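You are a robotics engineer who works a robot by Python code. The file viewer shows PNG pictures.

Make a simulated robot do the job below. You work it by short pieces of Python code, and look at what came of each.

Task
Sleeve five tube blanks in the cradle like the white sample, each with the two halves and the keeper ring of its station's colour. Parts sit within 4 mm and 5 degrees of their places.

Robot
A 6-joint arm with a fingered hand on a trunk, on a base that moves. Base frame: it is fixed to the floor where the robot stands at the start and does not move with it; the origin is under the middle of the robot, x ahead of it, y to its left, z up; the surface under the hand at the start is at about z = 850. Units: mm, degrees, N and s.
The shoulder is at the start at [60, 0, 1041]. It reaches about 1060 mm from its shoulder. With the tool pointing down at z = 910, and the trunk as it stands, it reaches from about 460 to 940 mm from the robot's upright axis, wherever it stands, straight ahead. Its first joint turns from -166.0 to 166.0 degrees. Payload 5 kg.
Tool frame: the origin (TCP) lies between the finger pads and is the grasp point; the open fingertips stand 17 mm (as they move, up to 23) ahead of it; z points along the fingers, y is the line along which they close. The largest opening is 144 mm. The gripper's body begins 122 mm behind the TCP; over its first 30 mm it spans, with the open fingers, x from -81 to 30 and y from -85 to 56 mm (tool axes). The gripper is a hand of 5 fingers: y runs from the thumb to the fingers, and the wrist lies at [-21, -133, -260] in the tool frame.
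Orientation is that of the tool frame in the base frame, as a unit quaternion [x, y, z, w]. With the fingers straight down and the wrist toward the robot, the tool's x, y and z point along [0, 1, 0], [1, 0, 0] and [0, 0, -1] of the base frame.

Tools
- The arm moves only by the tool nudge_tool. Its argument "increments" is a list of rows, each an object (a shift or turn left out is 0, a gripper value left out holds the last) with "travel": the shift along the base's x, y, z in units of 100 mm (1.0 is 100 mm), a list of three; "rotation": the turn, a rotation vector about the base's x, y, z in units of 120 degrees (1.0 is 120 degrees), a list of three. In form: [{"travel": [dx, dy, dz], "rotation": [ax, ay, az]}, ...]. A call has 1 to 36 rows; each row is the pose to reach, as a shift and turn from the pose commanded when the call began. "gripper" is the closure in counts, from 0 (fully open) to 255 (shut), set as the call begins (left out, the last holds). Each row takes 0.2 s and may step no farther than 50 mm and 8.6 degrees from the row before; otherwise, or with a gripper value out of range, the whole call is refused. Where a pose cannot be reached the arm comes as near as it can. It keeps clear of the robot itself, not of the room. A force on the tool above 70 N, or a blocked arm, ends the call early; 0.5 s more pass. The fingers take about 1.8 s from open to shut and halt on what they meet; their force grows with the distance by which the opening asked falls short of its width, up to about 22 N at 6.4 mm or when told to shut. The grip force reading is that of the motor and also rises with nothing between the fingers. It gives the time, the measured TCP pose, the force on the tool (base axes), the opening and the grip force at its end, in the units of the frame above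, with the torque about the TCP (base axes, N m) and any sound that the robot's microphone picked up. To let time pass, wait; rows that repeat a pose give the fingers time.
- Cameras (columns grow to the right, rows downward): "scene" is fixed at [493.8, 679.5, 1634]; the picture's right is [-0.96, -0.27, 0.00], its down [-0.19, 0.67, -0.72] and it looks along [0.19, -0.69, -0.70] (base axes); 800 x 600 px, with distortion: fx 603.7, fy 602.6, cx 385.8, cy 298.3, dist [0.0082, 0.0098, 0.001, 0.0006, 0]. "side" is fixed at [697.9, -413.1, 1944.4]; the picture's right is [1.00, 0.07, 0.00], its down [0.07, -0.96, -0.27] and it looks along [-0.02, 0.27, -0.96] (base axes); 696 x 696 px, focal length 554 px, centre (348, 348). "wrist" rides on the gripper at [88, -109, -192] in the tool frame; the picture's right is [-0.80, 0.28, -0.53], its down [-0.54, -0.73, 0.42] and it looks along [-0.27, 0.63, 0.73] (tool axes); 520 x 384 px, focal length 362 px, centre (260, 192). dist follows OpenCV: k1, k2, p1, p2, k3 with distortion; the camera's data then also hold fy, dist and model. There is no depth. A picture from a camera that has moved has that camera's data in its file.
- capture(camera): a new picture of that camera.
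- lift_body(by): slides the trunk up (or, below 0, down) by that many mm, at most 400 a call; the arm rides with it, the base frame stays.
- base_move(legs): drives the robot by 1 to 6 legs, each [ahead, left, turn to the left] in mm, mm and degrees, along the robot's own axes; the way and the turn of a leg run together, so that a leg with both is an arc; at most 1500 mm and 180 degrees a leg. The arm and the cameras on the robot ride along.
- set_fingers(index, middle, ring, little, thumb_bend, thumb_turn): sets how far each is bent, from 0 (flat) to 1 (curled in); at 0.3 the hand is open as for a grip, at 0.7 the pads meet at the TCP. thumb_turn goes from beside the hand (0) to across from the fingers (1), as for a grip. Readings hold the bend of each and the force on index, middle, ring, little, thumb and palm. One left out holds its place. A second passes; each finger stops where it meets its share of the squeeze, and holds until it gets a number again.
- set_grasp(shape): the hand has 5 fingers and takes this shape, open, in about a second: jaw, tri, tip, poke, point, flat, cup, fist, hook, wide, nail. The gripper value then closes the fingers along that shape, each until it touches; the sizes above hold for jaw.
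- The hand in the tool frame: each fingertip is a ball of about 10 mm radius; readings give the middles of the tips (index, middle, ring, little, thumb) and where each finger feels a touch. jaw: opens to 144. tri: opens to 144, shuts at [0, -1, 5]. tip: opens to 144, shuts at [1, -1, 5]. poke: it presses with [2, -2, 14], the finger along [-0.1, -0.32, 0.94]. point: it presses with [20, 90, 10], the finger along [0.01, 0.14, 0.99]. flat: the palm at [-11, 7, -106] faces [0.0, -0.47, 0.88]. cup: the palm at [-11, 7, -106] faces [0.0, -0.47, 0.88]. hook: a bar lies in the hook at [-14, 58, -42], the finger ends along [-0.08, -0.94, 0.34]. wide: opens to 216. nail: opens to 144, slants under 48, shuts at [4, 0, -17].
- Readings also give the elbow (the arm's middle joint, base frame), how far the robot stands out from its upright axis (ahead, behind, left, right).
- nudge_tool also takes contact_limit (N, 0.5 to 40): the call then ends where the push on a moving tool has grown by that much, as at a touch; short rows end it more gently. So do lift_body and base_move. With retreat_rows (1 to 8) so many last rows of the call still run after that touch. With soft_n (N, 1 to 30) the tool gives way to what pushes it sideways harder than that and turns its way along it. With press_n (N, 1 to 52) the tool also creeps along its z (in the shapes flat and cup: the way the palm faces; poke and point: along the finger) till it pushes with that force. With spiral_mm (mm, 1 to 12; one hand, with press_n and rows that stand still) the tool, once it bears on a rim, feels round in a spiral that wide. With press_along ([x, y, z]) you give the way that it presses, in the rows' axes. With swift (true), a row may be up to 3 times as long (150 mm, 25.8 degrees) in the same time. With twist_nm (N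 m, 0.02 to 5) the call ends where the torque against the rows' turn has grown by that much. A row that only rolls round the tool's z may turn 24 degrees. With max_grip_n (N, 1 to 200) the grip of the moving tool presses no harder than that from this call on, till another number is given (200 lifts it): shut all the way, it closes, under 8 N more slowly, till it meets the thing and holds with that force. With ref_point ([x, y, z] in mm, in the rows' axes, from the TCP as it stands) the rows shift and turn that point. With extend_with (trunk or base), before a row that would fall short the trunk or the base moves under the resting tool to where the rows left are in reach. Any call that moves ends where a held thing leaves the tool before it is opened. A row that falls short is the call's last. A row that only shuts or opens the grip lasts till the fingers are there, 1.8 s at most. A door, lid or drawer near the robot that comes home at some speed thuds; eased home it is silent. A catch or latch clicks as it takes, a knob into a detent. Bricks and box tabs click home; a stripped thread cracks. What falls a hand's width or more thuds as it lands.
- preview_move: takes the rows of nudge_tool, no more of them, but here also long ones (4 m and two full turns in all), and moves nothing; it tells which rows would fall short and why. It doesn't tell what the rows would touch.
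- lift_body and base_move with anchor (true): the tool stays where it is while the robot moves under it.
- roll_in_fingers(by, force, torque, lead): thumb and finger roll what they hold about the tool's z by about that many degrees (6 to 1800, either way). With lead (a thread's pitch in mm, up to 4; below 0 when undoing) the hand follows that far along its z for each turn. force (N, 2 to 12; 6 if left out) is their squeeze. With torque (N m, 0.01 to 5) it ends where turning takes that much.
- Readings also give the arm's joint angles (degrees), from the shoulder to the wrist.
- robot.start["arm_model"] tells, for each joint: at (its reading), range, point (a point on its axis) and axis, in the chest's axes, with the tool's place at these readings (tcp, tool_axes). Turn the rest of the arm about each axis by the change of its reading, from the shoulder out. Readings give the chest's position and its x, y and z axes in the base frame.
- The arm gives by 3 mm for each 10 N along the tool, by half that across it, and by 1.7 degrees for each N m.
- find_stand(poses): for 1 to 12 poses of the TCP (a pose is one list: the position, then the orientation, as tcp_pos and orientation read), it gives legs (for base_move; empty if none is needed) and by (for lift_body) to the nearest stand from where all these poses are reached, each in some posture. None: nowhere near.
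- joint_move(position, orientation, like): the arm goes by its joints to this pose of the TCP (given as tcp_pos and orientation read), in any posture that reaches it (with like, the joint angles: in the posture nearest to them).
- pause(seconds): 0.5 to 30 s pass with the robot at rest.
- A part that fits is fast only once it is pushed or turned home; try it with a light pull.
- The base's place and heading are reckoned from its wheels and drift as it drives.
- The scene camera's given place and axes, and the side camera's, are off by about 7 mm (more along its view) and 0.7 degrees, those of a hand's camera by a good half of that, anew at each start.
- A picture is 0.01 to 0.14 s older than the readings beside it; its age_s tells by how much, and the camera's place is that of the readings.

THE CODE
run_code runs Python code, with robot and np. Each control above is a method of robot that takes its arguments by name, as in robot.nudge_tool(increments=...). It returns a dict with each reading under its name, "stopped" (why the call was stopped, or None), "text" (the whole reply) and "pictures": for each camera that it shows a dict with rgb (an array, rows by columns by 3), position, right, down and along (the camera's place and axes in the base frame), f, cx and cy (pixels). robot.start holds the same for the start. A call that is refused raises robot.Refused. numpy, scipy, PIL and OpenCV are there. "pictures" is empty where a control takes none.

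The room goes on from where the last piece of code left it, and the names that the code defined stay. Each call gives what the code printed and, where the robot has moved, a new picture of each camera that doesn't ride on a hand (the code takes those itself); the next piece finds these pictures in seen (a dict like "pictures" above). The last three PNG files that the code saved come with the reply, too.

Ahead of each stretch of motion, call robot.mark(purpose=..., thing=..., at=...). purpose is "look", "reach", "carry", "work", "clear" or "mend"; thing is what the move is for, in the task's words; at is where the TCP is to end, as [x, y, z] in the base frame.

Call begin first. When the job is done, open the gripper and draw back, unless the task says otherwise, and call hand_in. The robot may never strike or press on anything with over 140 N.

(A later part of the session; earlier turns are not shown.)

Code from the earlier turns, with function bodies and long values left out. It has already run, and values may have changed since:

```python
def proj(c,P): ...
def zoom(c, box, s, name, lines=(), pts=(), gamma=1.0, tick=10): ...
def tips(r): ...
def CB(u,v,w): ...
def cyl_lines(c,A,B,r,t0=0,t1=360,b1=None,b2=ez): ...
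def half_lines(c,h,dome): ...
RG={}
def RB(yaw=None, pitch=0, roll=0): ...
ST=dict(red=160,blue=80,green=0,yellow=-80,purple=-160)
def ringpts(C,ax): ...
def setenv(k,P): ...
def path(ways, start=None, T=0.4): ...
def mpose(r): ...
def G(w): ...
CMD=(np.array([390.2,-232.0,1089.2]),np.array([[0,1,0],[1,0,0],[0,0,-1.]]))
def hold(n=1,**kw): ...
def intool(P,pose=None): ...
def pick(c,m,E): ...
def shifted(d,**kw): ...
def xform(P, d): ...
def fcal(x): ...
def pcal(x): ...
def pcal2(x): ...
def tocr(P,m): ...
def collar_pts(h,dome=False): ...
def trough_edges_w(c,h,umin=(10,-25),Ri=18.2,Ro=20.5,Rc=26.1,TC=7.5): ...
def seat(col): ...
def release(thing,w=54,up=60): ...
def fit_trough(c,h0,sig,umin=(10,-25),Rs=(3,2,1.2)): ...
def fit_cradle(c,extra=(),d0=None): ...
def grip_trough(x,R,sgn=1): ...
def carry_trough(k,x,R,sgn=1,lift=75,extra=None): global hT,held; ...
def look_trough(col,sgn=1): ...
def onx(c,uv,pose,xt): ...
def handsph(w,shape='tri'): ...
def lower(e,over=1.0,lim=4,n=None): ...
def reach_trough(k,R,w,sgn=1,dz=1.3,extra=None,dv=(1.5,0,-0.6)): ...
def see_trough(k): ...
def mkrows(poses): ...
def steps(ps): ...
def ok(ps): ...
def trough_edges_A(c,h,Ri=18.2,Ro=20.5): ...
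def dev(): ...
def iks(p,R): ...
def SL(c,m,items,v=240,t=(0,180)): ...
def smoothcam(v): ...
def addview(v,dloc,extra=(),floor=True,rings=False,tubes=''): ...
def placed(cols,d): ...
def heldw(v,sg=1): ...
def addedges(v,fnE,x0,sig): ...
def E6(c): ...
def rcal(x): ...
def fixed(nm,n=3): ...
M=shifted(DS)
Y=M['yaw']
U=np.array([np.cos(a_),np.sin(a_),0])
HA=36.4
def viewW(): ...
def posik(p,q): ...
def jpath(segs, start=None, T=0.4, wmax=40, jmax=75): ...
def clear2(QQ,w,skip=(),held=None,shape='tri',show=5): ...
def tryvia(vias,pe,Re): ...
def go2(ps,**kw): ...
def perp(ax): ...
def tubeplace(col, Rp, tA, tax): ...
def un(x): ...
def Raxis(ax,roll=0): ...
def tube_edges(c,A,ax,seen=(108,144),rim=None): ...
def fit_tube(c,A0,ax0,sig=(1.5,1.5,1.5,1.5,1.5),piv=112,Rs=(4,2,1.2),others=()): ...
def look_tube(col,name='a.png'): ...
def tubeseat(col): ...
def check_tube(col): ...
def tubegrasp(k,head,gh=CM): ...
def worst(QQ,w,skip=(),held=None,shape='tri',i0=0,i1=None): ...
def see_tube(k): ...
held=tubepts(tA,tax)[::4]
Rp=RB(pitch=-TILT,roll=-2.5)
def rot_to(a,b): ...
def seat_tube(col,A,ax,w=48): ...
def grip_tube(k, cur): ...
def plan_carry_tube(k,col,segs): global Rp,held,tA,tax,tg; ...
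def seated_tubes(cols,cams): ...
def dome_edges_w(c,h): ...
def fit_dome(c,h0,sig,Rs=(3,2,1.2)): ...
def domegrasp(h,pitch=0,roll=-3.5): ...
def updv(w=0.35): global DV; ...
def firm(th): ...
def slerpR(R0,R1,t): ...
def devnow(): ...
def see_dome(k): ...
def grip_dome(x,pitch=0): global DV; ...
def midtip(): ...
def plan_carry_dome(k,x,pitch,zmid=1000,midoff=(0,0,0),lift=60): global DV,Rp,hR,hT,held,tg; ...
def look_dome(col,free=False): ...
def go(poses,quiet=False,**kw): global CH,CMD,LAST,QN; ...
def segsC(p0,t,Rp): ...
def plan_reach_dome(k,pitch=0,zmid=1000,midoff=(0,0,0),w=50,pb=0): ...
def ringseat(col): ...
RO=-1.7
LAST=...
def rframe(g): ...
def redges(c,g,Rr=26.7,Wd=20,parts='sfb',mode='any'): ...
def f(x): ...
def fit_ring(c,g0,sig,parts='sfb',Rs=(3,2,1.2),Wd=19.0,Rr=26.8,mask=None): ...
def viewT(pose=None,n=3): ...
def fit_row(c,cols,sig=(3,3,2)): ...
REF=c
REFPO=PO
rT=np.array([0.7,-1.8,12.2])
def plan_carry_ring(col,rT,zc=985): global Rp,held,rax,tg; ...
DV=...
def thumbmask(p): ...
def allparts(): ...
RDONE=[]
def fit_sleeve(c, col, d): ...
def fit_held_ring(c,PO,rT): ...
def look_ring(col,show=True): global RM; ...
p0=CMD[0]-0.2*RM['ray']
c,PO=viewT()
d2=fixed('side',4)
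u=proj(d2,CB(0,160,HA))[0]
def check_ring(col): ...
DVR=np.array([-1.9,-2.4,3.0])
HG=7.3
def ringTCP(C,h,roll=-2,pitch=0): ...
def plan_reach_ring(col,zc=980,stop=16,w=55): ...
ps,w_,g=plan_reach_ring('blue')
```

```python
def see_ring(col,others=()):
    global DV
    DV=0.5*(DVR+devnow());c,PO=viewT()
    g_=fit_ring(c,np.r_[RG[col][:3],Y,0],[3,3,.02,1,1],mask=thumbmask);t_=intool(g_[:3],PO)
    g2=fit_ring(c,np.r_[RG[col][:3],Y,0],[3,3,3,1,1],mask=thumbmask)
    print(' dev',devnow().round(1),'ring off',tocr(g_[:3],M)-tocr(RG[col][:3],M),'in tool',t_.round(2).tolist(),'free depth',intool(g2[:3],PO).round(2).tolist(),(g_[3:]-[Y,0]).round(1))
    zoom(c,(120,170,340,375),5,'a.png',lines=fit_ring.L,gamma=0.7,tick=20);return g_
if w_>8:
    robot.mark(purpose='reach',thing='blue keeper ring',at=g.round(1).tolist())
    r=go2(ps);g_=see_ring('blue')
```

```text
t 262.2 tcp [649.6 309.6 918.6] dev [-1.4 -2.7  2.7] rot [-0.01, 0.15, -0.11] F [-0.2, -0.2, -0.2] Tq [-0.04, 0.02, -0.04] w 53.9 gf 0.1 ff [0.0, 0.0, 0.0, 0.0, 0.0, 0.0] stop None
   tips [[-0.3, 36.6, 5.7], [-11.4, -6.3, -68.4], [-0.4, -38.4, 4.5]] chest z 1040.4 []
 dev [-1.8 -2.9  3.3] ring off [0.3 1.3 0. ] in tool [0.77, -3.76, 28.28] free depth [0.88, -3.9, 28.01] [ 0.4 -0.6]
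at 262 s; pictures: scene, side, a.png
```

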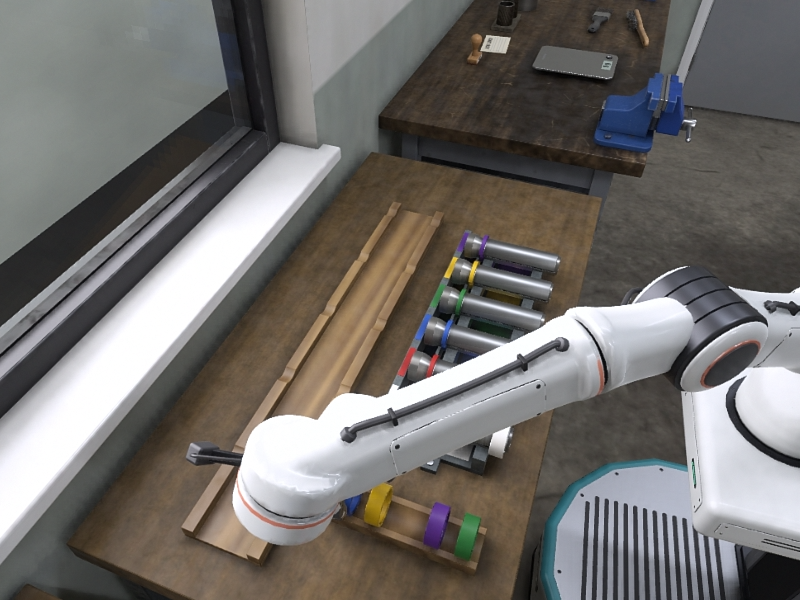

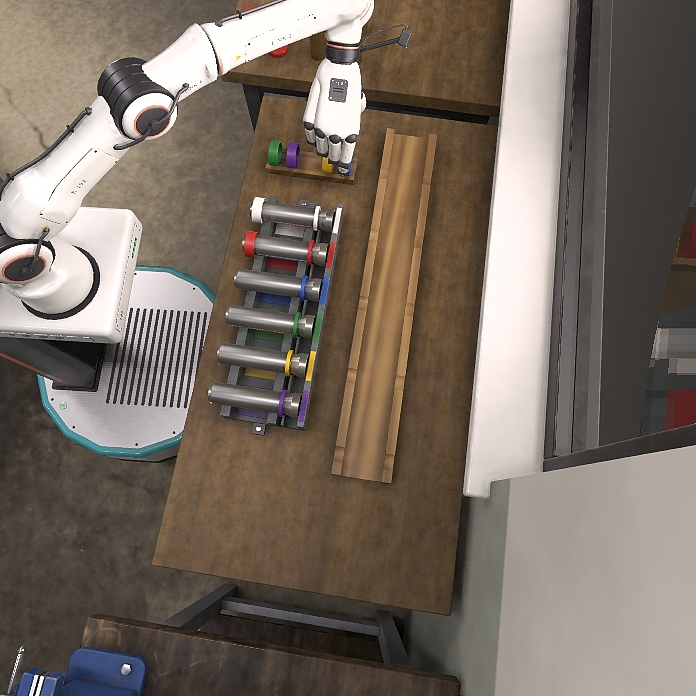

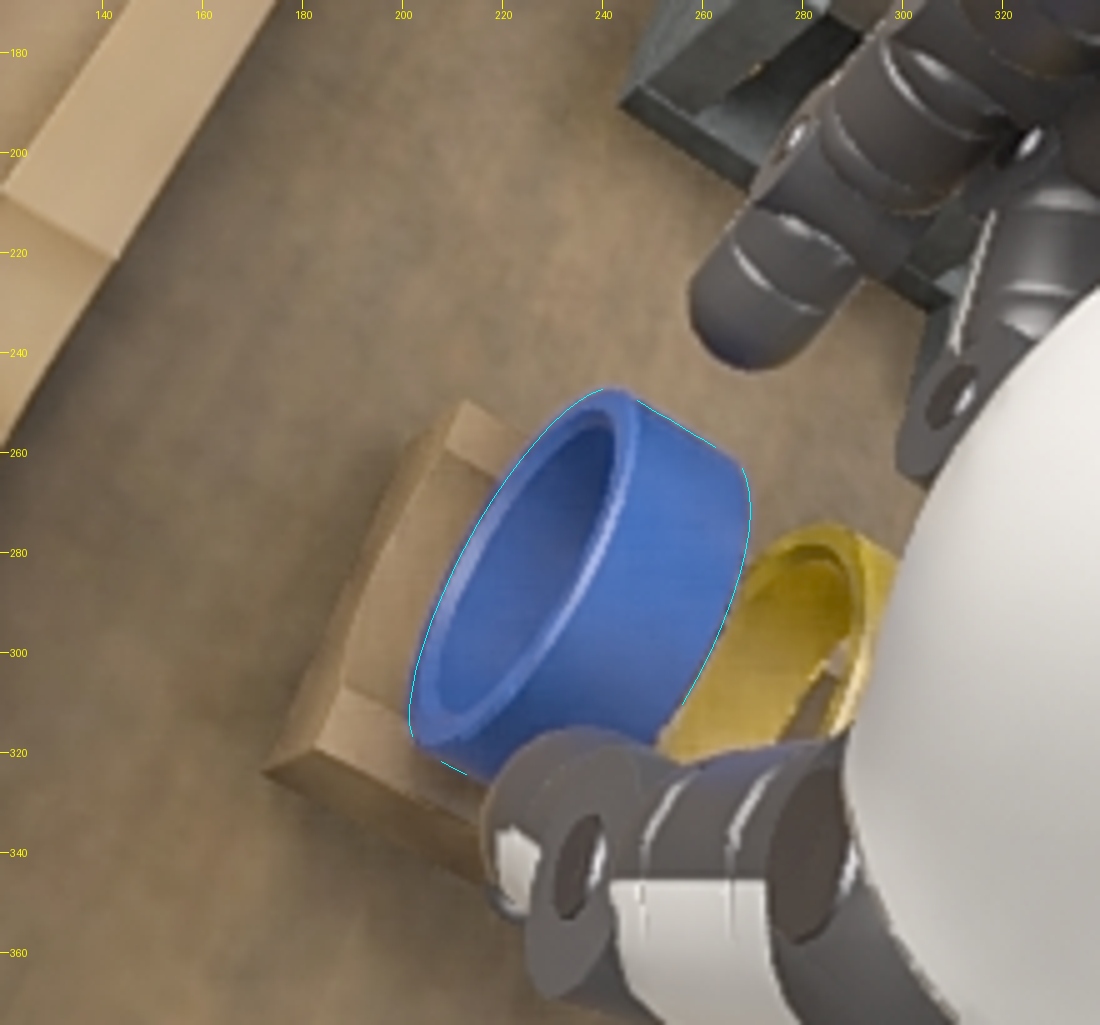

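```python
RT0=np.array([0.3,-1.6,12.2])
def grip_ring(col,g_):
    global rT,REF,REFPO
    PO=(CMD[0]+DV,CMD[1]);t_=intool(g_[:3],PO);p1=CMD[0]+CMD[1]@(t_-RT0)
    r=go(path([(p1,CMD[1],60)],T=0.2),gripper=G(60))
    r=hold(gripper=255,max_grip_n=10);ok_=firm(7)
    c,PO=viewT();dz=(devnow()-DV)[2]*0.4
    g1=fit_ring(c,np.r_[g_[:3]-[0,0,dz],Y,0],[3,3,.02,1.5,1.5],mask=thumbmask);g2=fit_ring(c,np.r_[g_[:3],Y,0],[3,3,3,1.5,1.5],mask=thumbmask)
    rT=intool(g1[:3],PO);print(' ring in tool',rT.round(2).tolist(),'free depth',intool(g2[:3],PO).round(2).tolist(),(g1[3:]-[Y,0]).round(1),'dev',devnow().round(1))
    REF,REFPO=c,PO;zoom(c,(140,180,340,360),5,'c.png',lines=fit_ring.L,gamma=0.7,tick=20)
    return ok_ and abs(rT[0])<2.5 and 43<LAST['width']<48.5
DVS=np.array([-2.3,-1.9,2.3])
if grip_ring('blue',g_):
    ps,w_=plan_carry_ring('blue',rT)
    if w_>8 and ok(ps):
        robot.mark(purpose='carry',thing='blue keeper ring',at=(ringseat('blue')-Rp@rT).round(1).tolist())
        r=go2(ps);DV=devnow();print(DV)
        e=look_ring('blue')
        d2=fixed('side',4);gS=np.r_[CB(-76.5,80,HA)+e,Y,0]
        u=proj(d2,gS[:3])[0];zoom(d2,(u[0]-20,u[1]-25,u[0]+40,u[1]+25),18,'b.png',lines=[proj(d2,e_[1]) for e_ in redges(d2,gS,26.8,19)]+cyl_lines(d2,CB(-76.5,80,HA),CB(56,80,HA),20.6),gamma=.7)
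```

```text
t 263.3 tcp [649.6 311.8 902.7] dev [-2.  -2.2  3. ] rot [0.09, -0.09, -0.1] F [0.2, 0.7, -0.1] Tq [0.0, 0.0, 0.03] w 58.0 gf 0.0 ff [0.0, 0.0, 0.2, 0.0, 0.1, 0.0] stop None
   tips [[-0.3, 40.2, 5.7], [-11.4, -4.6, -66.4], [0.3, -41.2, 5.0]] chest z 1040.4 []
 t 264.2 tcp [649.6 312.1 902.4] dev [-2.  -1.9  2.7] rot [0.1, 0.03, -0.1] F [0.7, 0.6, 0.2] Tq [0.01, -0.02, 0.02] w 49.4 gf 9.6 ff [5.9, 0.0, 0.1, 0.1, 6.5, 0.0] stop None
   tips [[0.3, 35.0, 5.9], [-12.9, -4.8, -71.2], [-0.1, -34.3, 4.1]] chest z 1040.3 ['touch: [[-0.2, 26.7, 7.3], -, -, -, [0.5, -25.7, 6.2]]']
 t 265.1 tcp [649.6 312.  902.5] dev [-2.  -2.   2.8] rot [0.09, -0.09, -0.1] F [0.5, -0.2, -1.1] Tq [0.03, 0.02, -0.01] w 48.6 gf 9.8 ff [7.6, 0.0, 0.0, 0.1, 8.0, 0.0] stop None
   tips [[0.6, 34.1, 6.4], [-11.7, -4.3, -81.9], [-0.1, -34.3, 4.1]] chest z 1040.3 ['touch: [[0.7, 27.6, 7.7], -, -, -, [0.3, -24.5, 5.7]]']
 ring in tool [0.1, 0.81, 12.32] free depth [1.0, -0.45, 10.44] [ 1.2 -1.1] dev [-2.  -2.   3.3]
at 265 s; pictures: scene, side, c.png
```

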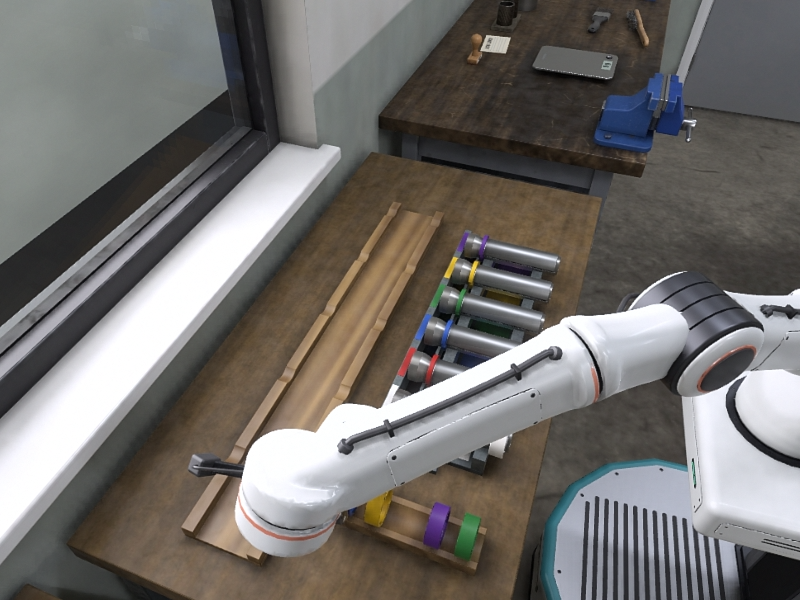

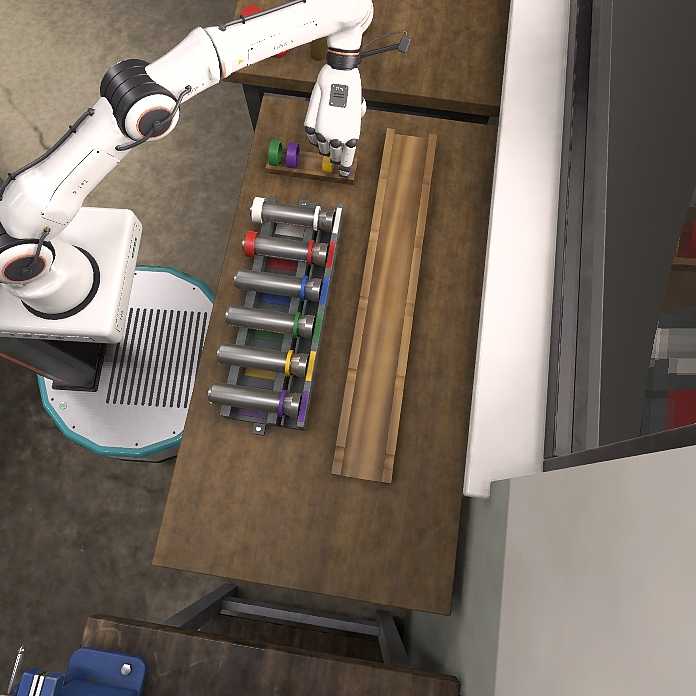

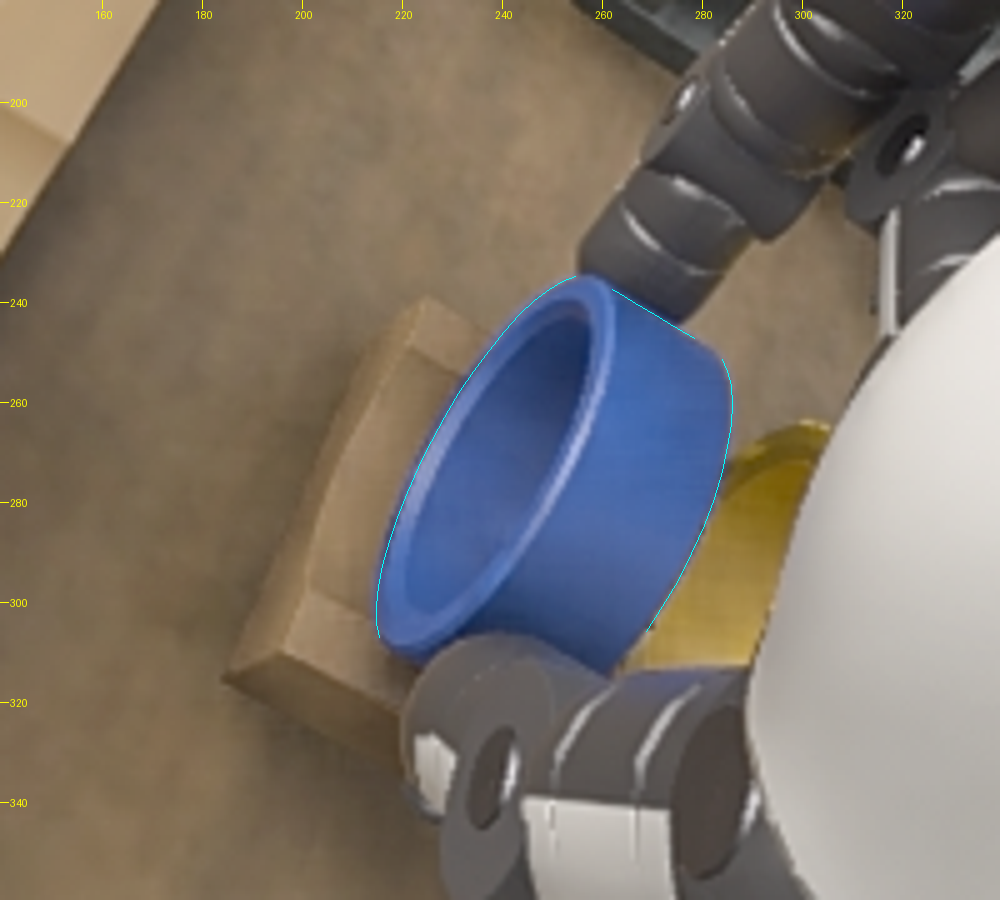

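```python
rT=np.array([0.6,0.1,11.3])
def side_ring(col,e,name='b.png'):
    d2=fixed('side',4);gS=np.r_[CB(-76.5,ST[col],HA)+e,Y,0]
    u=proj(d2,gS[:3])[0];zoom(d2,(u[0]-20,u[1]-25,u[0]+40,u[1]+25),18,name,lines=[proj(d2,e_[1]) for e_ in redges(d2,gS,26.8,19)]+cyl_lines(d2,CB(-76.5,ST[col],HA),CB(56,ST[col],HA),20.6),gamma=.7)
def carry_ring(col):
    global DV,e
    ps,w_=plan_carry_ring(col,rT)
    if w_>8 and ok(ps):
        robot.mark(purpose='carry',thing=col+' keeper ring',at=(ringseat(col)-Rp@rT).round(1).tolist())
        r=go2(ps);DV=0.5*(DVS+devnow());print(' dev',devnow(),'tips mid',(LAST['fingertips'][0][1]+LAST['fingertips'][4][1])/2)
        e=look_ring(col);side_ring(col,e)
carry_ring('blue')
```

```text
rows 17 q min [-38.  -2.  36. -87.  90.  71.] max [-24.  61. 127. -61. 145. 109.] | near: [('held-rack', (2.0, 0.0)), ('held-tube_blue', (5.0, 14.0)), ('held-Dblue', (7.6, 16.0)), ('held-Tblue', (8.0, 16.0)), ('tube_blue', (8.6, 16.0, [1.0, 33.0, 6.0])), ('Dblue', (9.6, 16.0, [1.0, 33.0, 6.0])), ('Tblue', (10.0, 16.0, [1.0, 33.0, 6.0]))]
 worst 18.2
  every row is in reach (np.float64(44.3), np.float64(0.15))
 t 268.8 tcp [428.   19.9 910.6] dev [-1.8 -2.4  3.2] rot [-0.24, 0.16, 0.12] F [0.7, -0.4, -2.3] Tq [-0.02, 0.02, 0.02] w 45.8 gf 9.8 ff [7.8, 0.0, 0.0, 0.1, 7.7, 0.0] stop None
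   tips [[-0.7, 33.9, 6.3], [-11.9, -3.2, -82.9], [-0.1, -34.3, 4.1]] chest z 1040.0 ['touch: [[-0.8, 27.1, 7.7], -, -, -, [-0.2, -25.0, 7.0]]']
 dev [-2.3 -2.5  2.9] tips mid -0.1999999999999993
 cradle off [-1.15, 0.83, -1.19, -0.16] sleeve n,yaw,r [-0.28, -0.21, 21.15] | ring in tool [0.39, -0.27, 11.29] yaw,pitch [-0.78, -1.12]
 ring from sleeve end: u -17.97 v -0.39 w 1.85 | across ray -1.23 along ray 1.44 ray 0.48 0.88
at 269 s; pictures: scene, side, a.png, b.png
```

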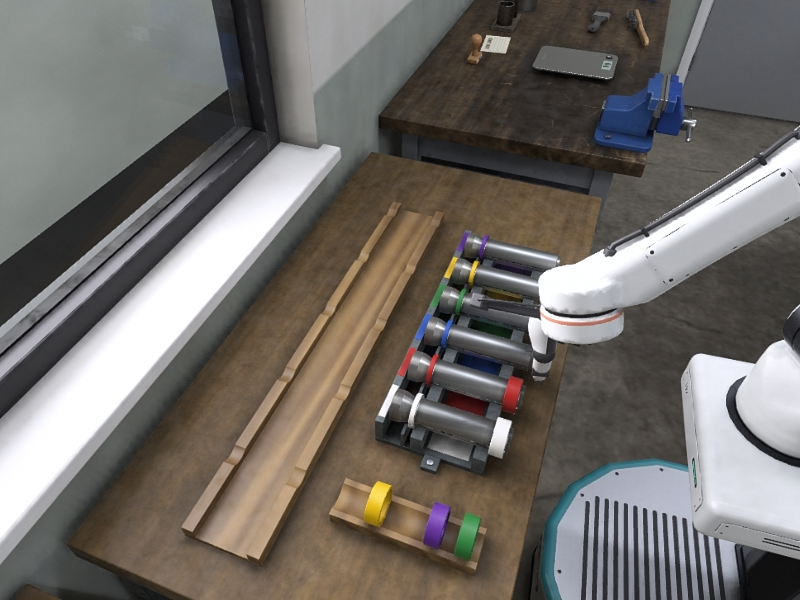

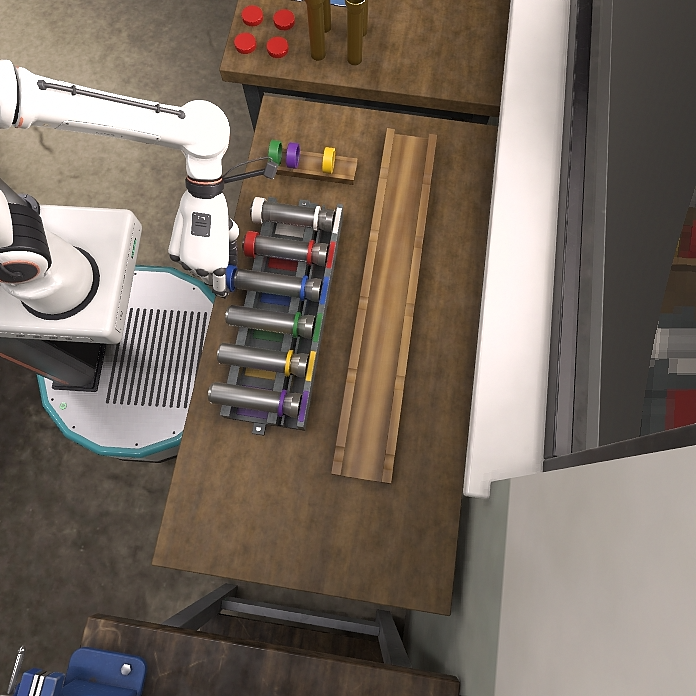

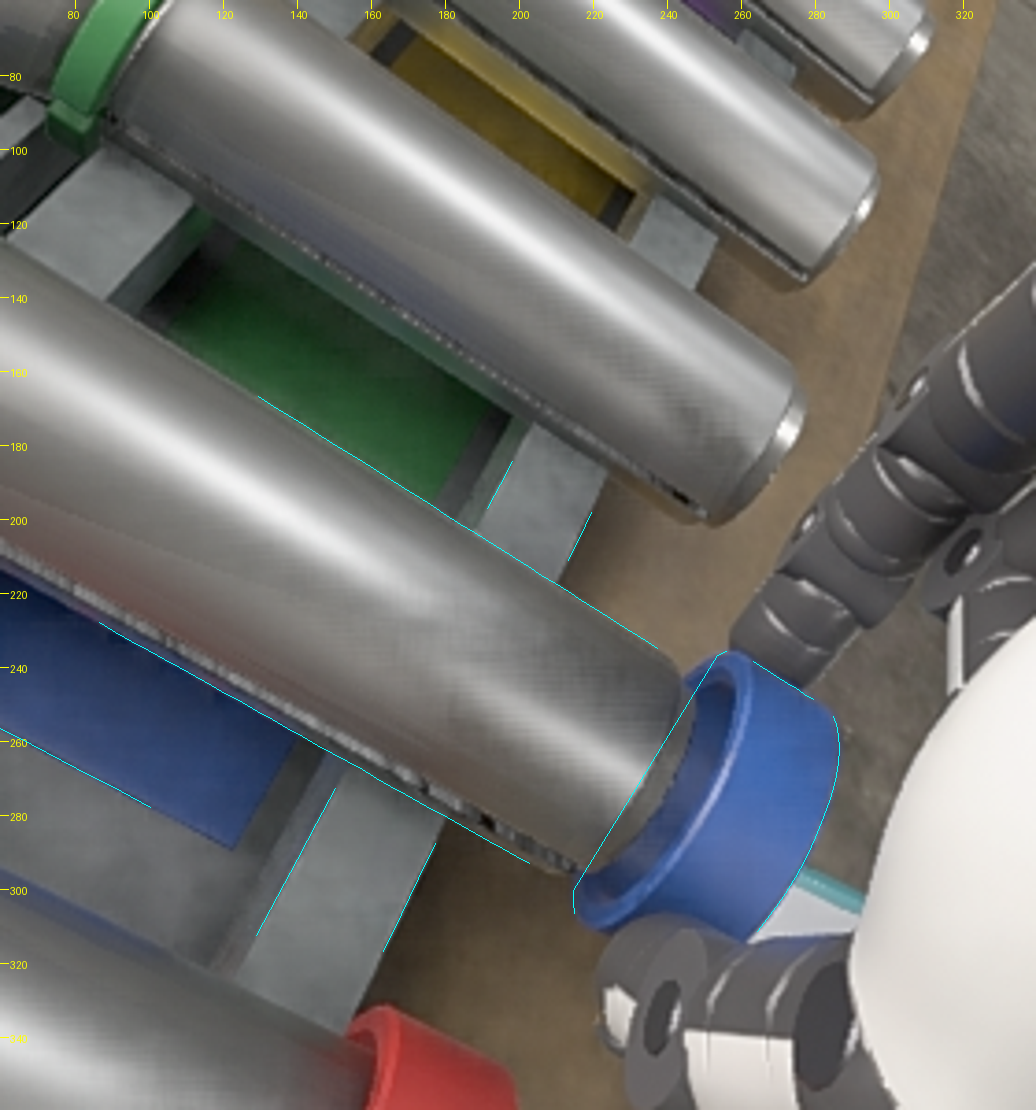

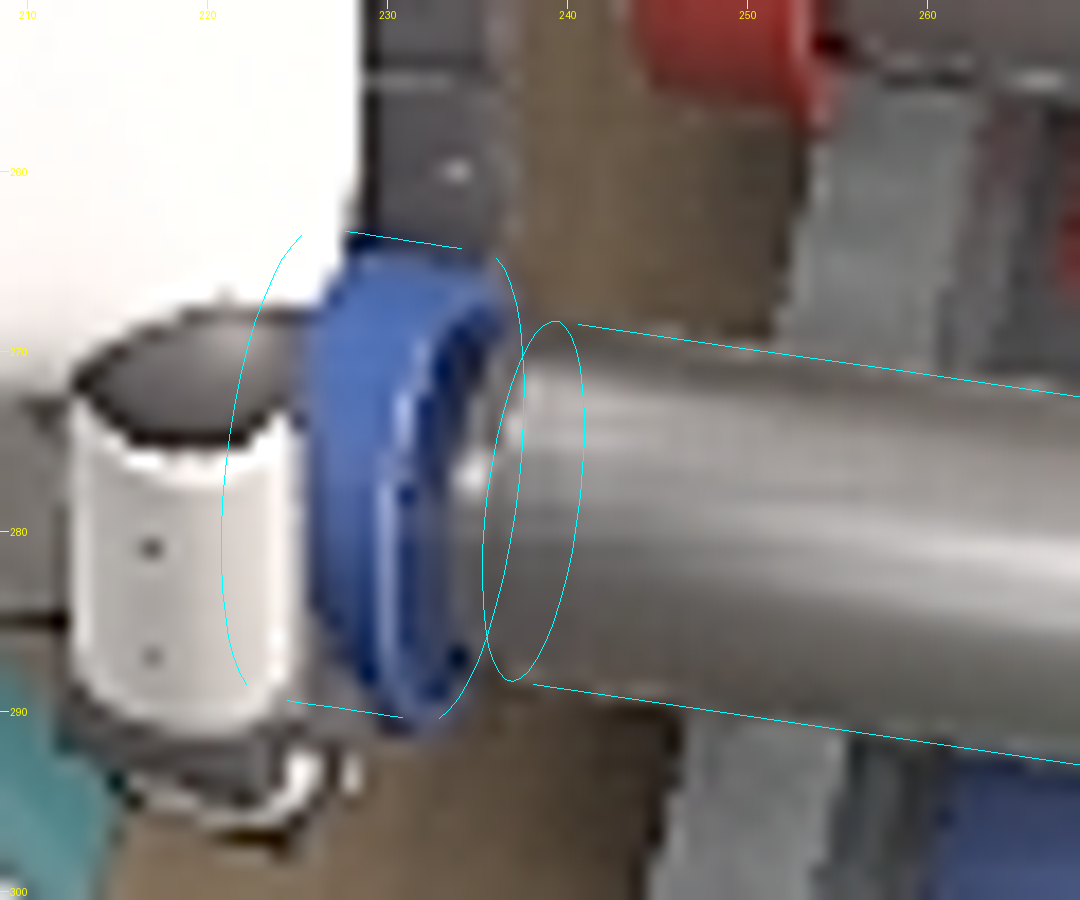

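```python
robot.mark(purpose='work',thing='blue keeper ring',at=(CMD[0]+DV+29.5*U).round(1).tolist())
p0=CMD[0]-(e@RM['n'])*RM['n']
r=go([(p0+s_*U,CMD[1]) for s_ in (1.5,5)],contact_limit=2.5)
e=look_ring('blue');side_ring('blue',e)
```

```text
t 270.2 tcp [433.3  20.2 909.7] dev [-1.5 -2.7  2.9] rot [-0.25, 0.05, 0.13] F [-0.3, 0.3, -2.3] Tq [-0.02, -0.02, 0.04] w 45.7 gf 9.5 ff [7.8, 0.1, 0.0, 0.0, 7.7, 0.0] stop None
   tips [[-0.7, 33.9, 6.3], [-11.9, -3.2, -82.9], [-0.1, -34.3, 4.1]] chest z 1040.0 ['touch: [[-0.5, 26.8, 8.2], -, -, -, [0.1, -24.9, 6.5]]']
 cradle off [-1.47, 0.46, -0.66, -0.25] sleeve n,yaw,r [-0.29, -0.24, 21.13] | ring in tool [0.31, -0.23, 11.29] yaw,pitch [-0.74, -1.19]
 ring from sleeve end: u -12.76 v 1.06 w 0.73 | across ray 0.57 along ray 1.15 ray 0.49 0.87
at 270 s; pictures: scene, side, a.png, b.png
```

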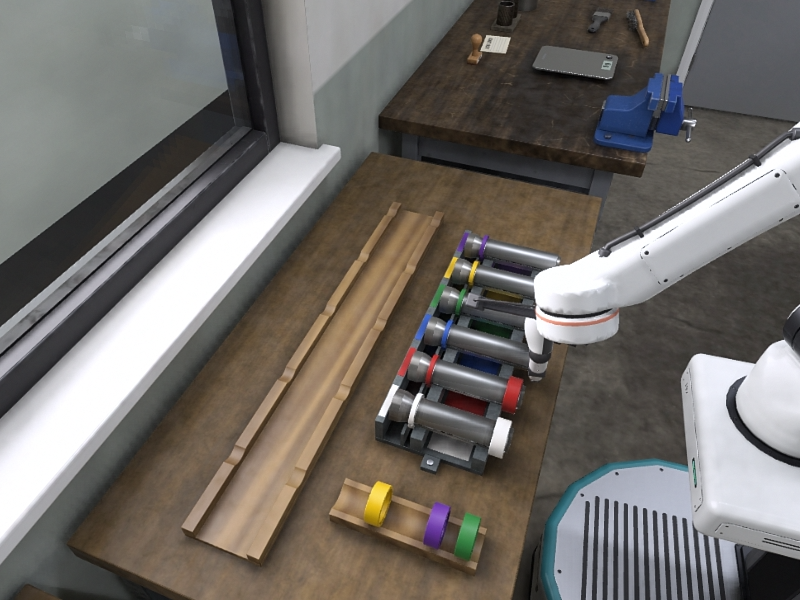

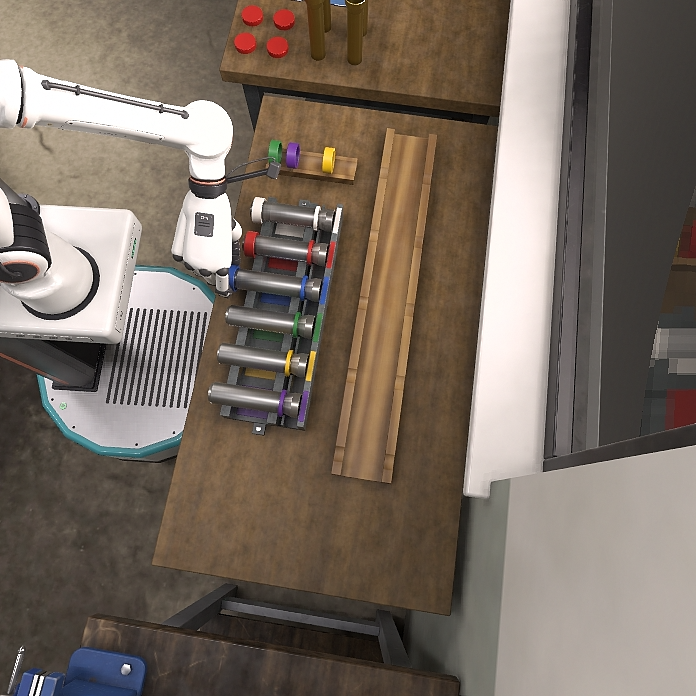

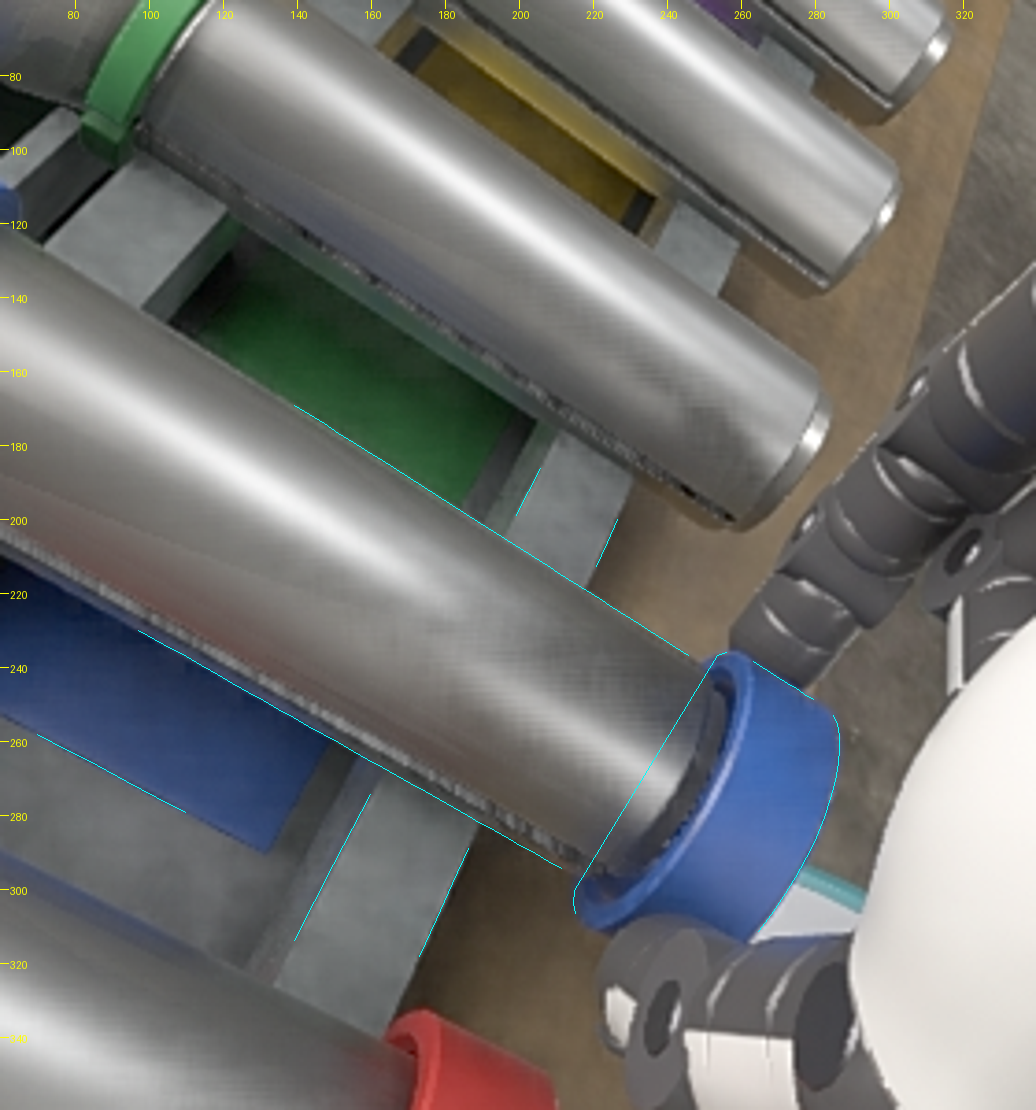

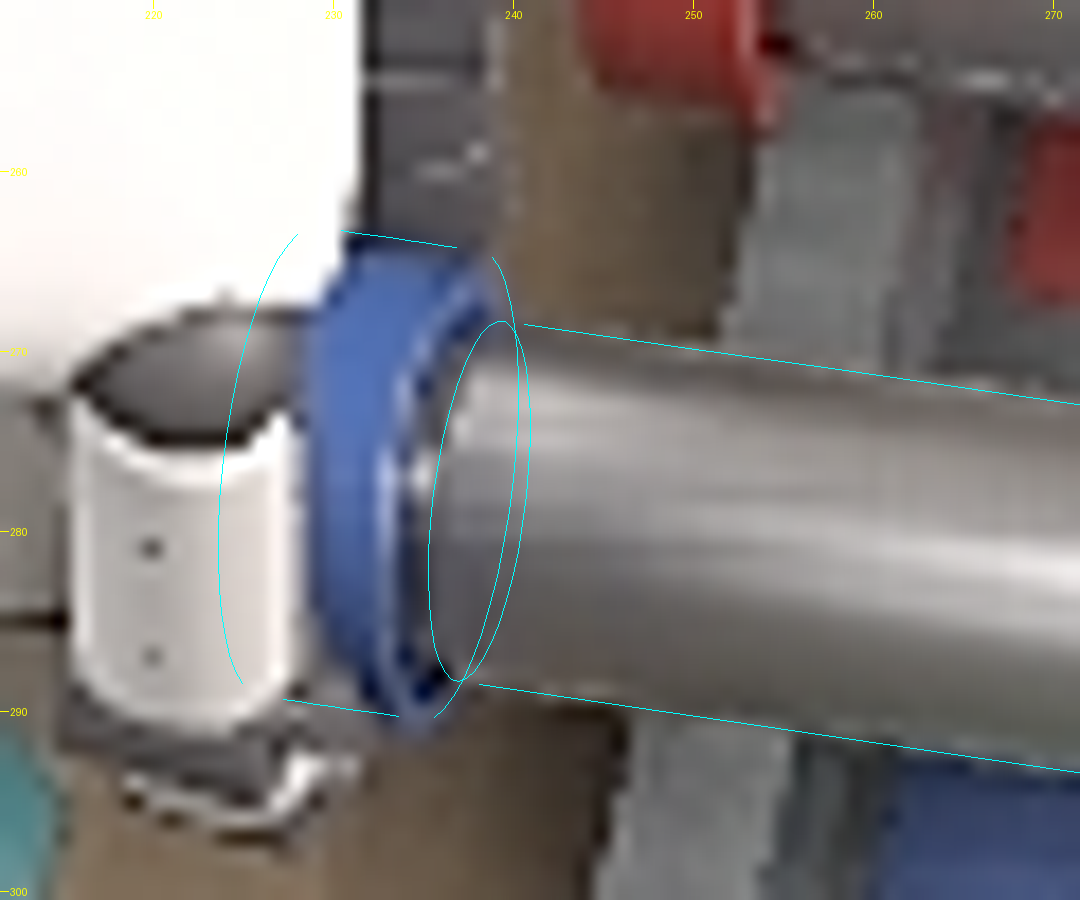

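```python
p0=CMD[0]-0.5*RM['n']+0.1*RM['ray']
r=go([(p0+s_*U,CMD[1]) for s_ in (1.5,4.3,7.5,12,16.8,21.5,25.0)],contact_limit=2.5)
pr=check_ring('blue')
```

```text
t 272.1 tcp [448.9  18.3 909.1] dev [-10.8  -1.8   2. ] rot [-0.25, 0.05, 0.13] F [0.5, 0.2, 2.1] Tq [-0.02, -0.02, 0.01] w 45.5 gf 9.8 ff [8.7, 0.0, 0.0, 0.1, 8.4, 0.1] stop stopped in row 7: the force on the tool changed by as much as was asked; the commanded pose now lies on the row's line, as far along as the tool got
   tips [[-0.7, 33.9, 6.3], [-11.9, -3.2, -82.9], [-0.5, -34.2, 4.4]] chest z 1040.1 ['touch: [[-1.1, 27.1, 8.2], -, -, -, [-1.4, -25.8, 7.4]]']
 cradle off [-1.56, -0.23, -0.82, -0.01] ring in cradle [-68.17, 80.05, 36.4] [0.2, 1.4] in tool [-0.1, 0.8, 12.7]
at 272 s; pictures: scene, side, a.png, b.png
```

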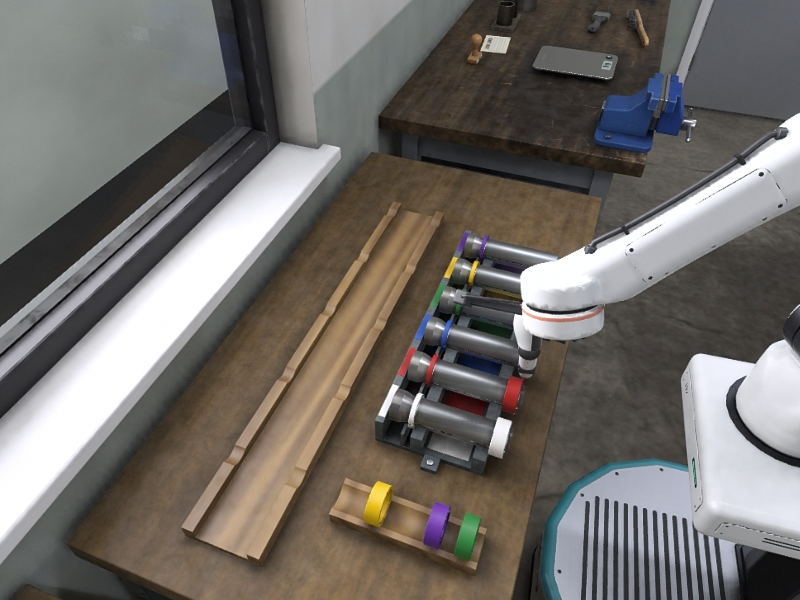

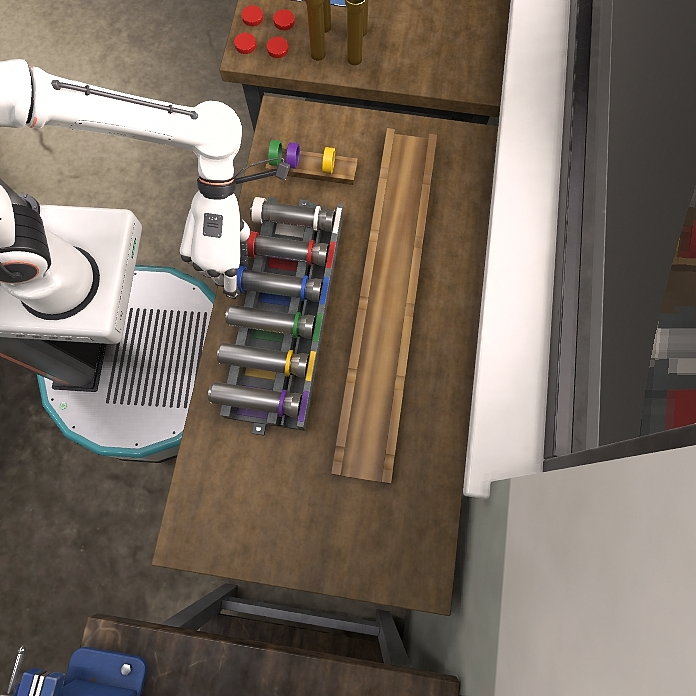

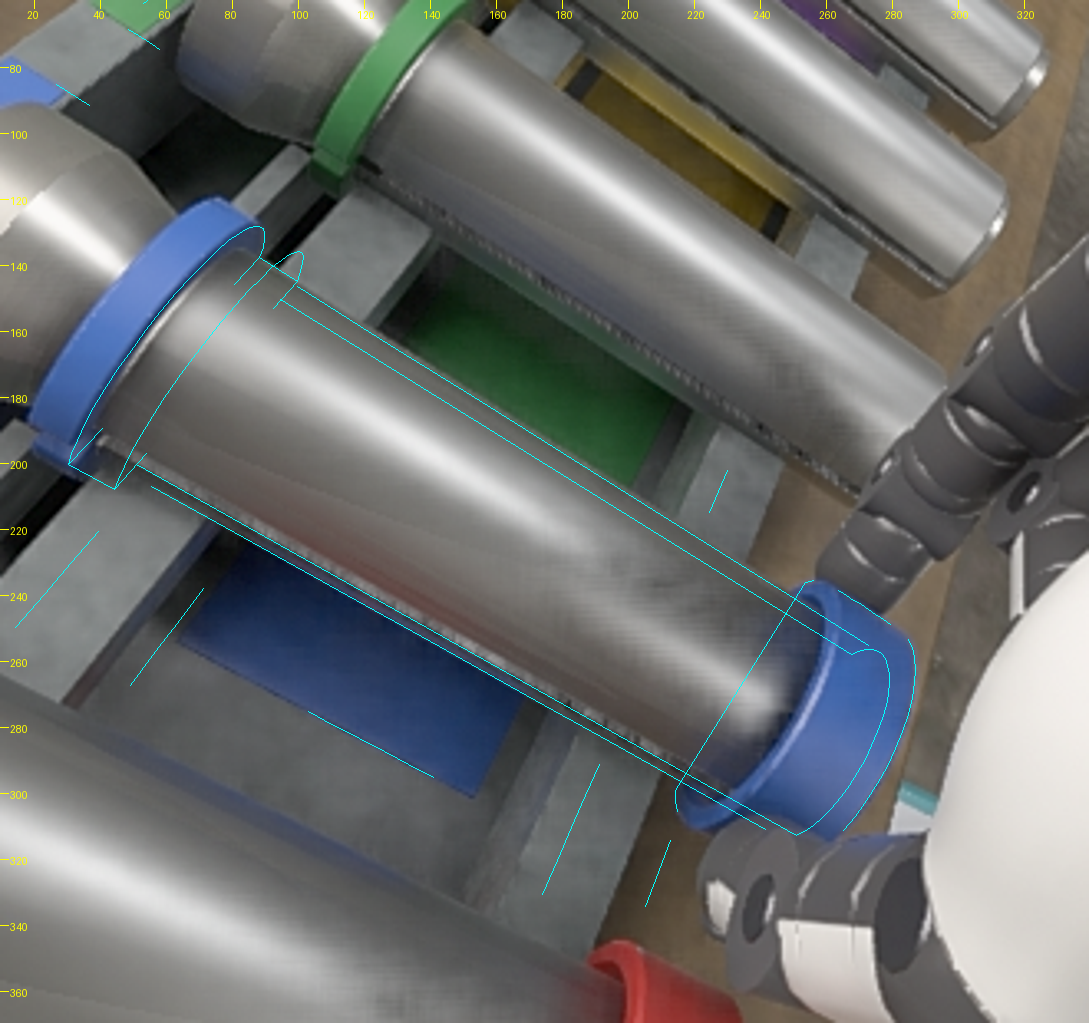

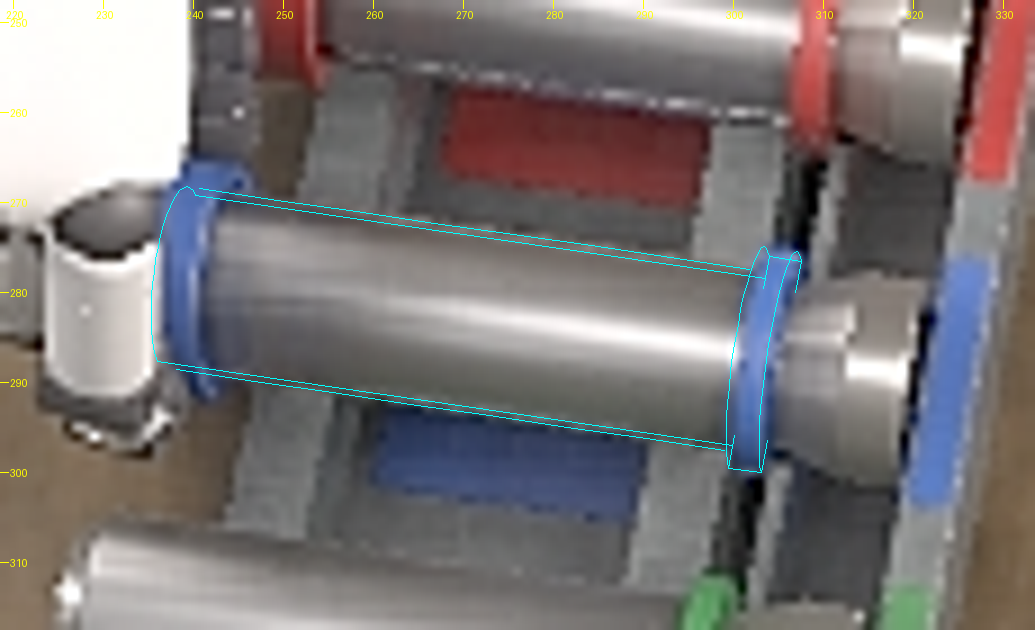

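```python
s_=(mpose(LAST)[0]-np.array([-1.7,-2.3,2.5])-p0)@U;print('s',s_)
CMD=(p0+s_*U,CMD[1])
print(robot.preview_move(increments=[{'travel':[0,0,0]}])['text'][:400]);print(tips(LAST).round(1)[[0,4]])
print(' dev',devnow())
e=look_ring('blue');side_ring('blue',e)
print(LAST['text'][-900:])
```

```text
s 15.904808341761935
every row is in reach
fingertips at the last pose, as now bent (base frame): [[444.0, -15.0, 904.0], [437.0, 26.0, 992.0], [413.0, 32.0, 1002.0], [398.0, 35.0, 1010.0], [451.0, 53.0, 904.0]]
[[445.1 -15.6 904. ]
 [451.5  52.2 903.5]]
 dev [-2.1 -1.9  2.3]
 cradle off [-1.16, -0.49, -1.47, -0.14] sleeve n,yaw,r [-0.32, -0.24, 21.17] | ring in tool [0.42, -0.14, 11.29] yaw,pitch [-0.14, 0.6]
 ring from sleeve end: u 2.85 v 1.52 w 1.86 | across ray 0.43 along ray 2.36 ray 0.49 0.87
001, 0.017]
force: [0.5, 0.2, 2.1]
torque: [-0.02, -0.02, 0.01]
width: 45.5
gripper_force: 9.8
shape: tip
bend: [0.56, 1.0, 1.0, 1.0, 0.58, 1.0]
finger forces: [8.7, 0.0, 0.0, 0.1, 8.4, 0.1]
fingertips: [[-0.7, 33.9, 6.3], [-11.9, -3.2, -82.9], [-36.6, -7.4, -92.4], [-51.2, -7.9, -101.3], [-0.5, -34.2, 4.4]]
touch: [[-1.1, 27.1, 8.2], -, -, -, [-1.4, -25.8, 7.4]]
joint angles: [-23.1, 4.6, 0.0, 123.8, -61.4, 90.0, 108.1]
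elbow: [121.5, 24.5, 1389.8]
joints allow a turn about the tool's z of: [120.0, -60.0]
trunk travel left (down, up): [-450.0, 140.0]
robot x, y, heading: [-2.5, -0.2, 0.2]
stands out: [566.0, 319.0, 319.0, 319.0]
chest position: [-0.4, 1.3, 1040.1]
chest axes: [[1.0, 0.0, -0.0005], [0.0, 1.0, -0.0007], [0.0005, 0.0007, 1.0]]
stopped in row 7: the force on the tool changed by as much as was asked; the commanded pose now lies on the row's line, as far along as the tool got
at 272 s; pictures: scene, side, a.png, b.png
```

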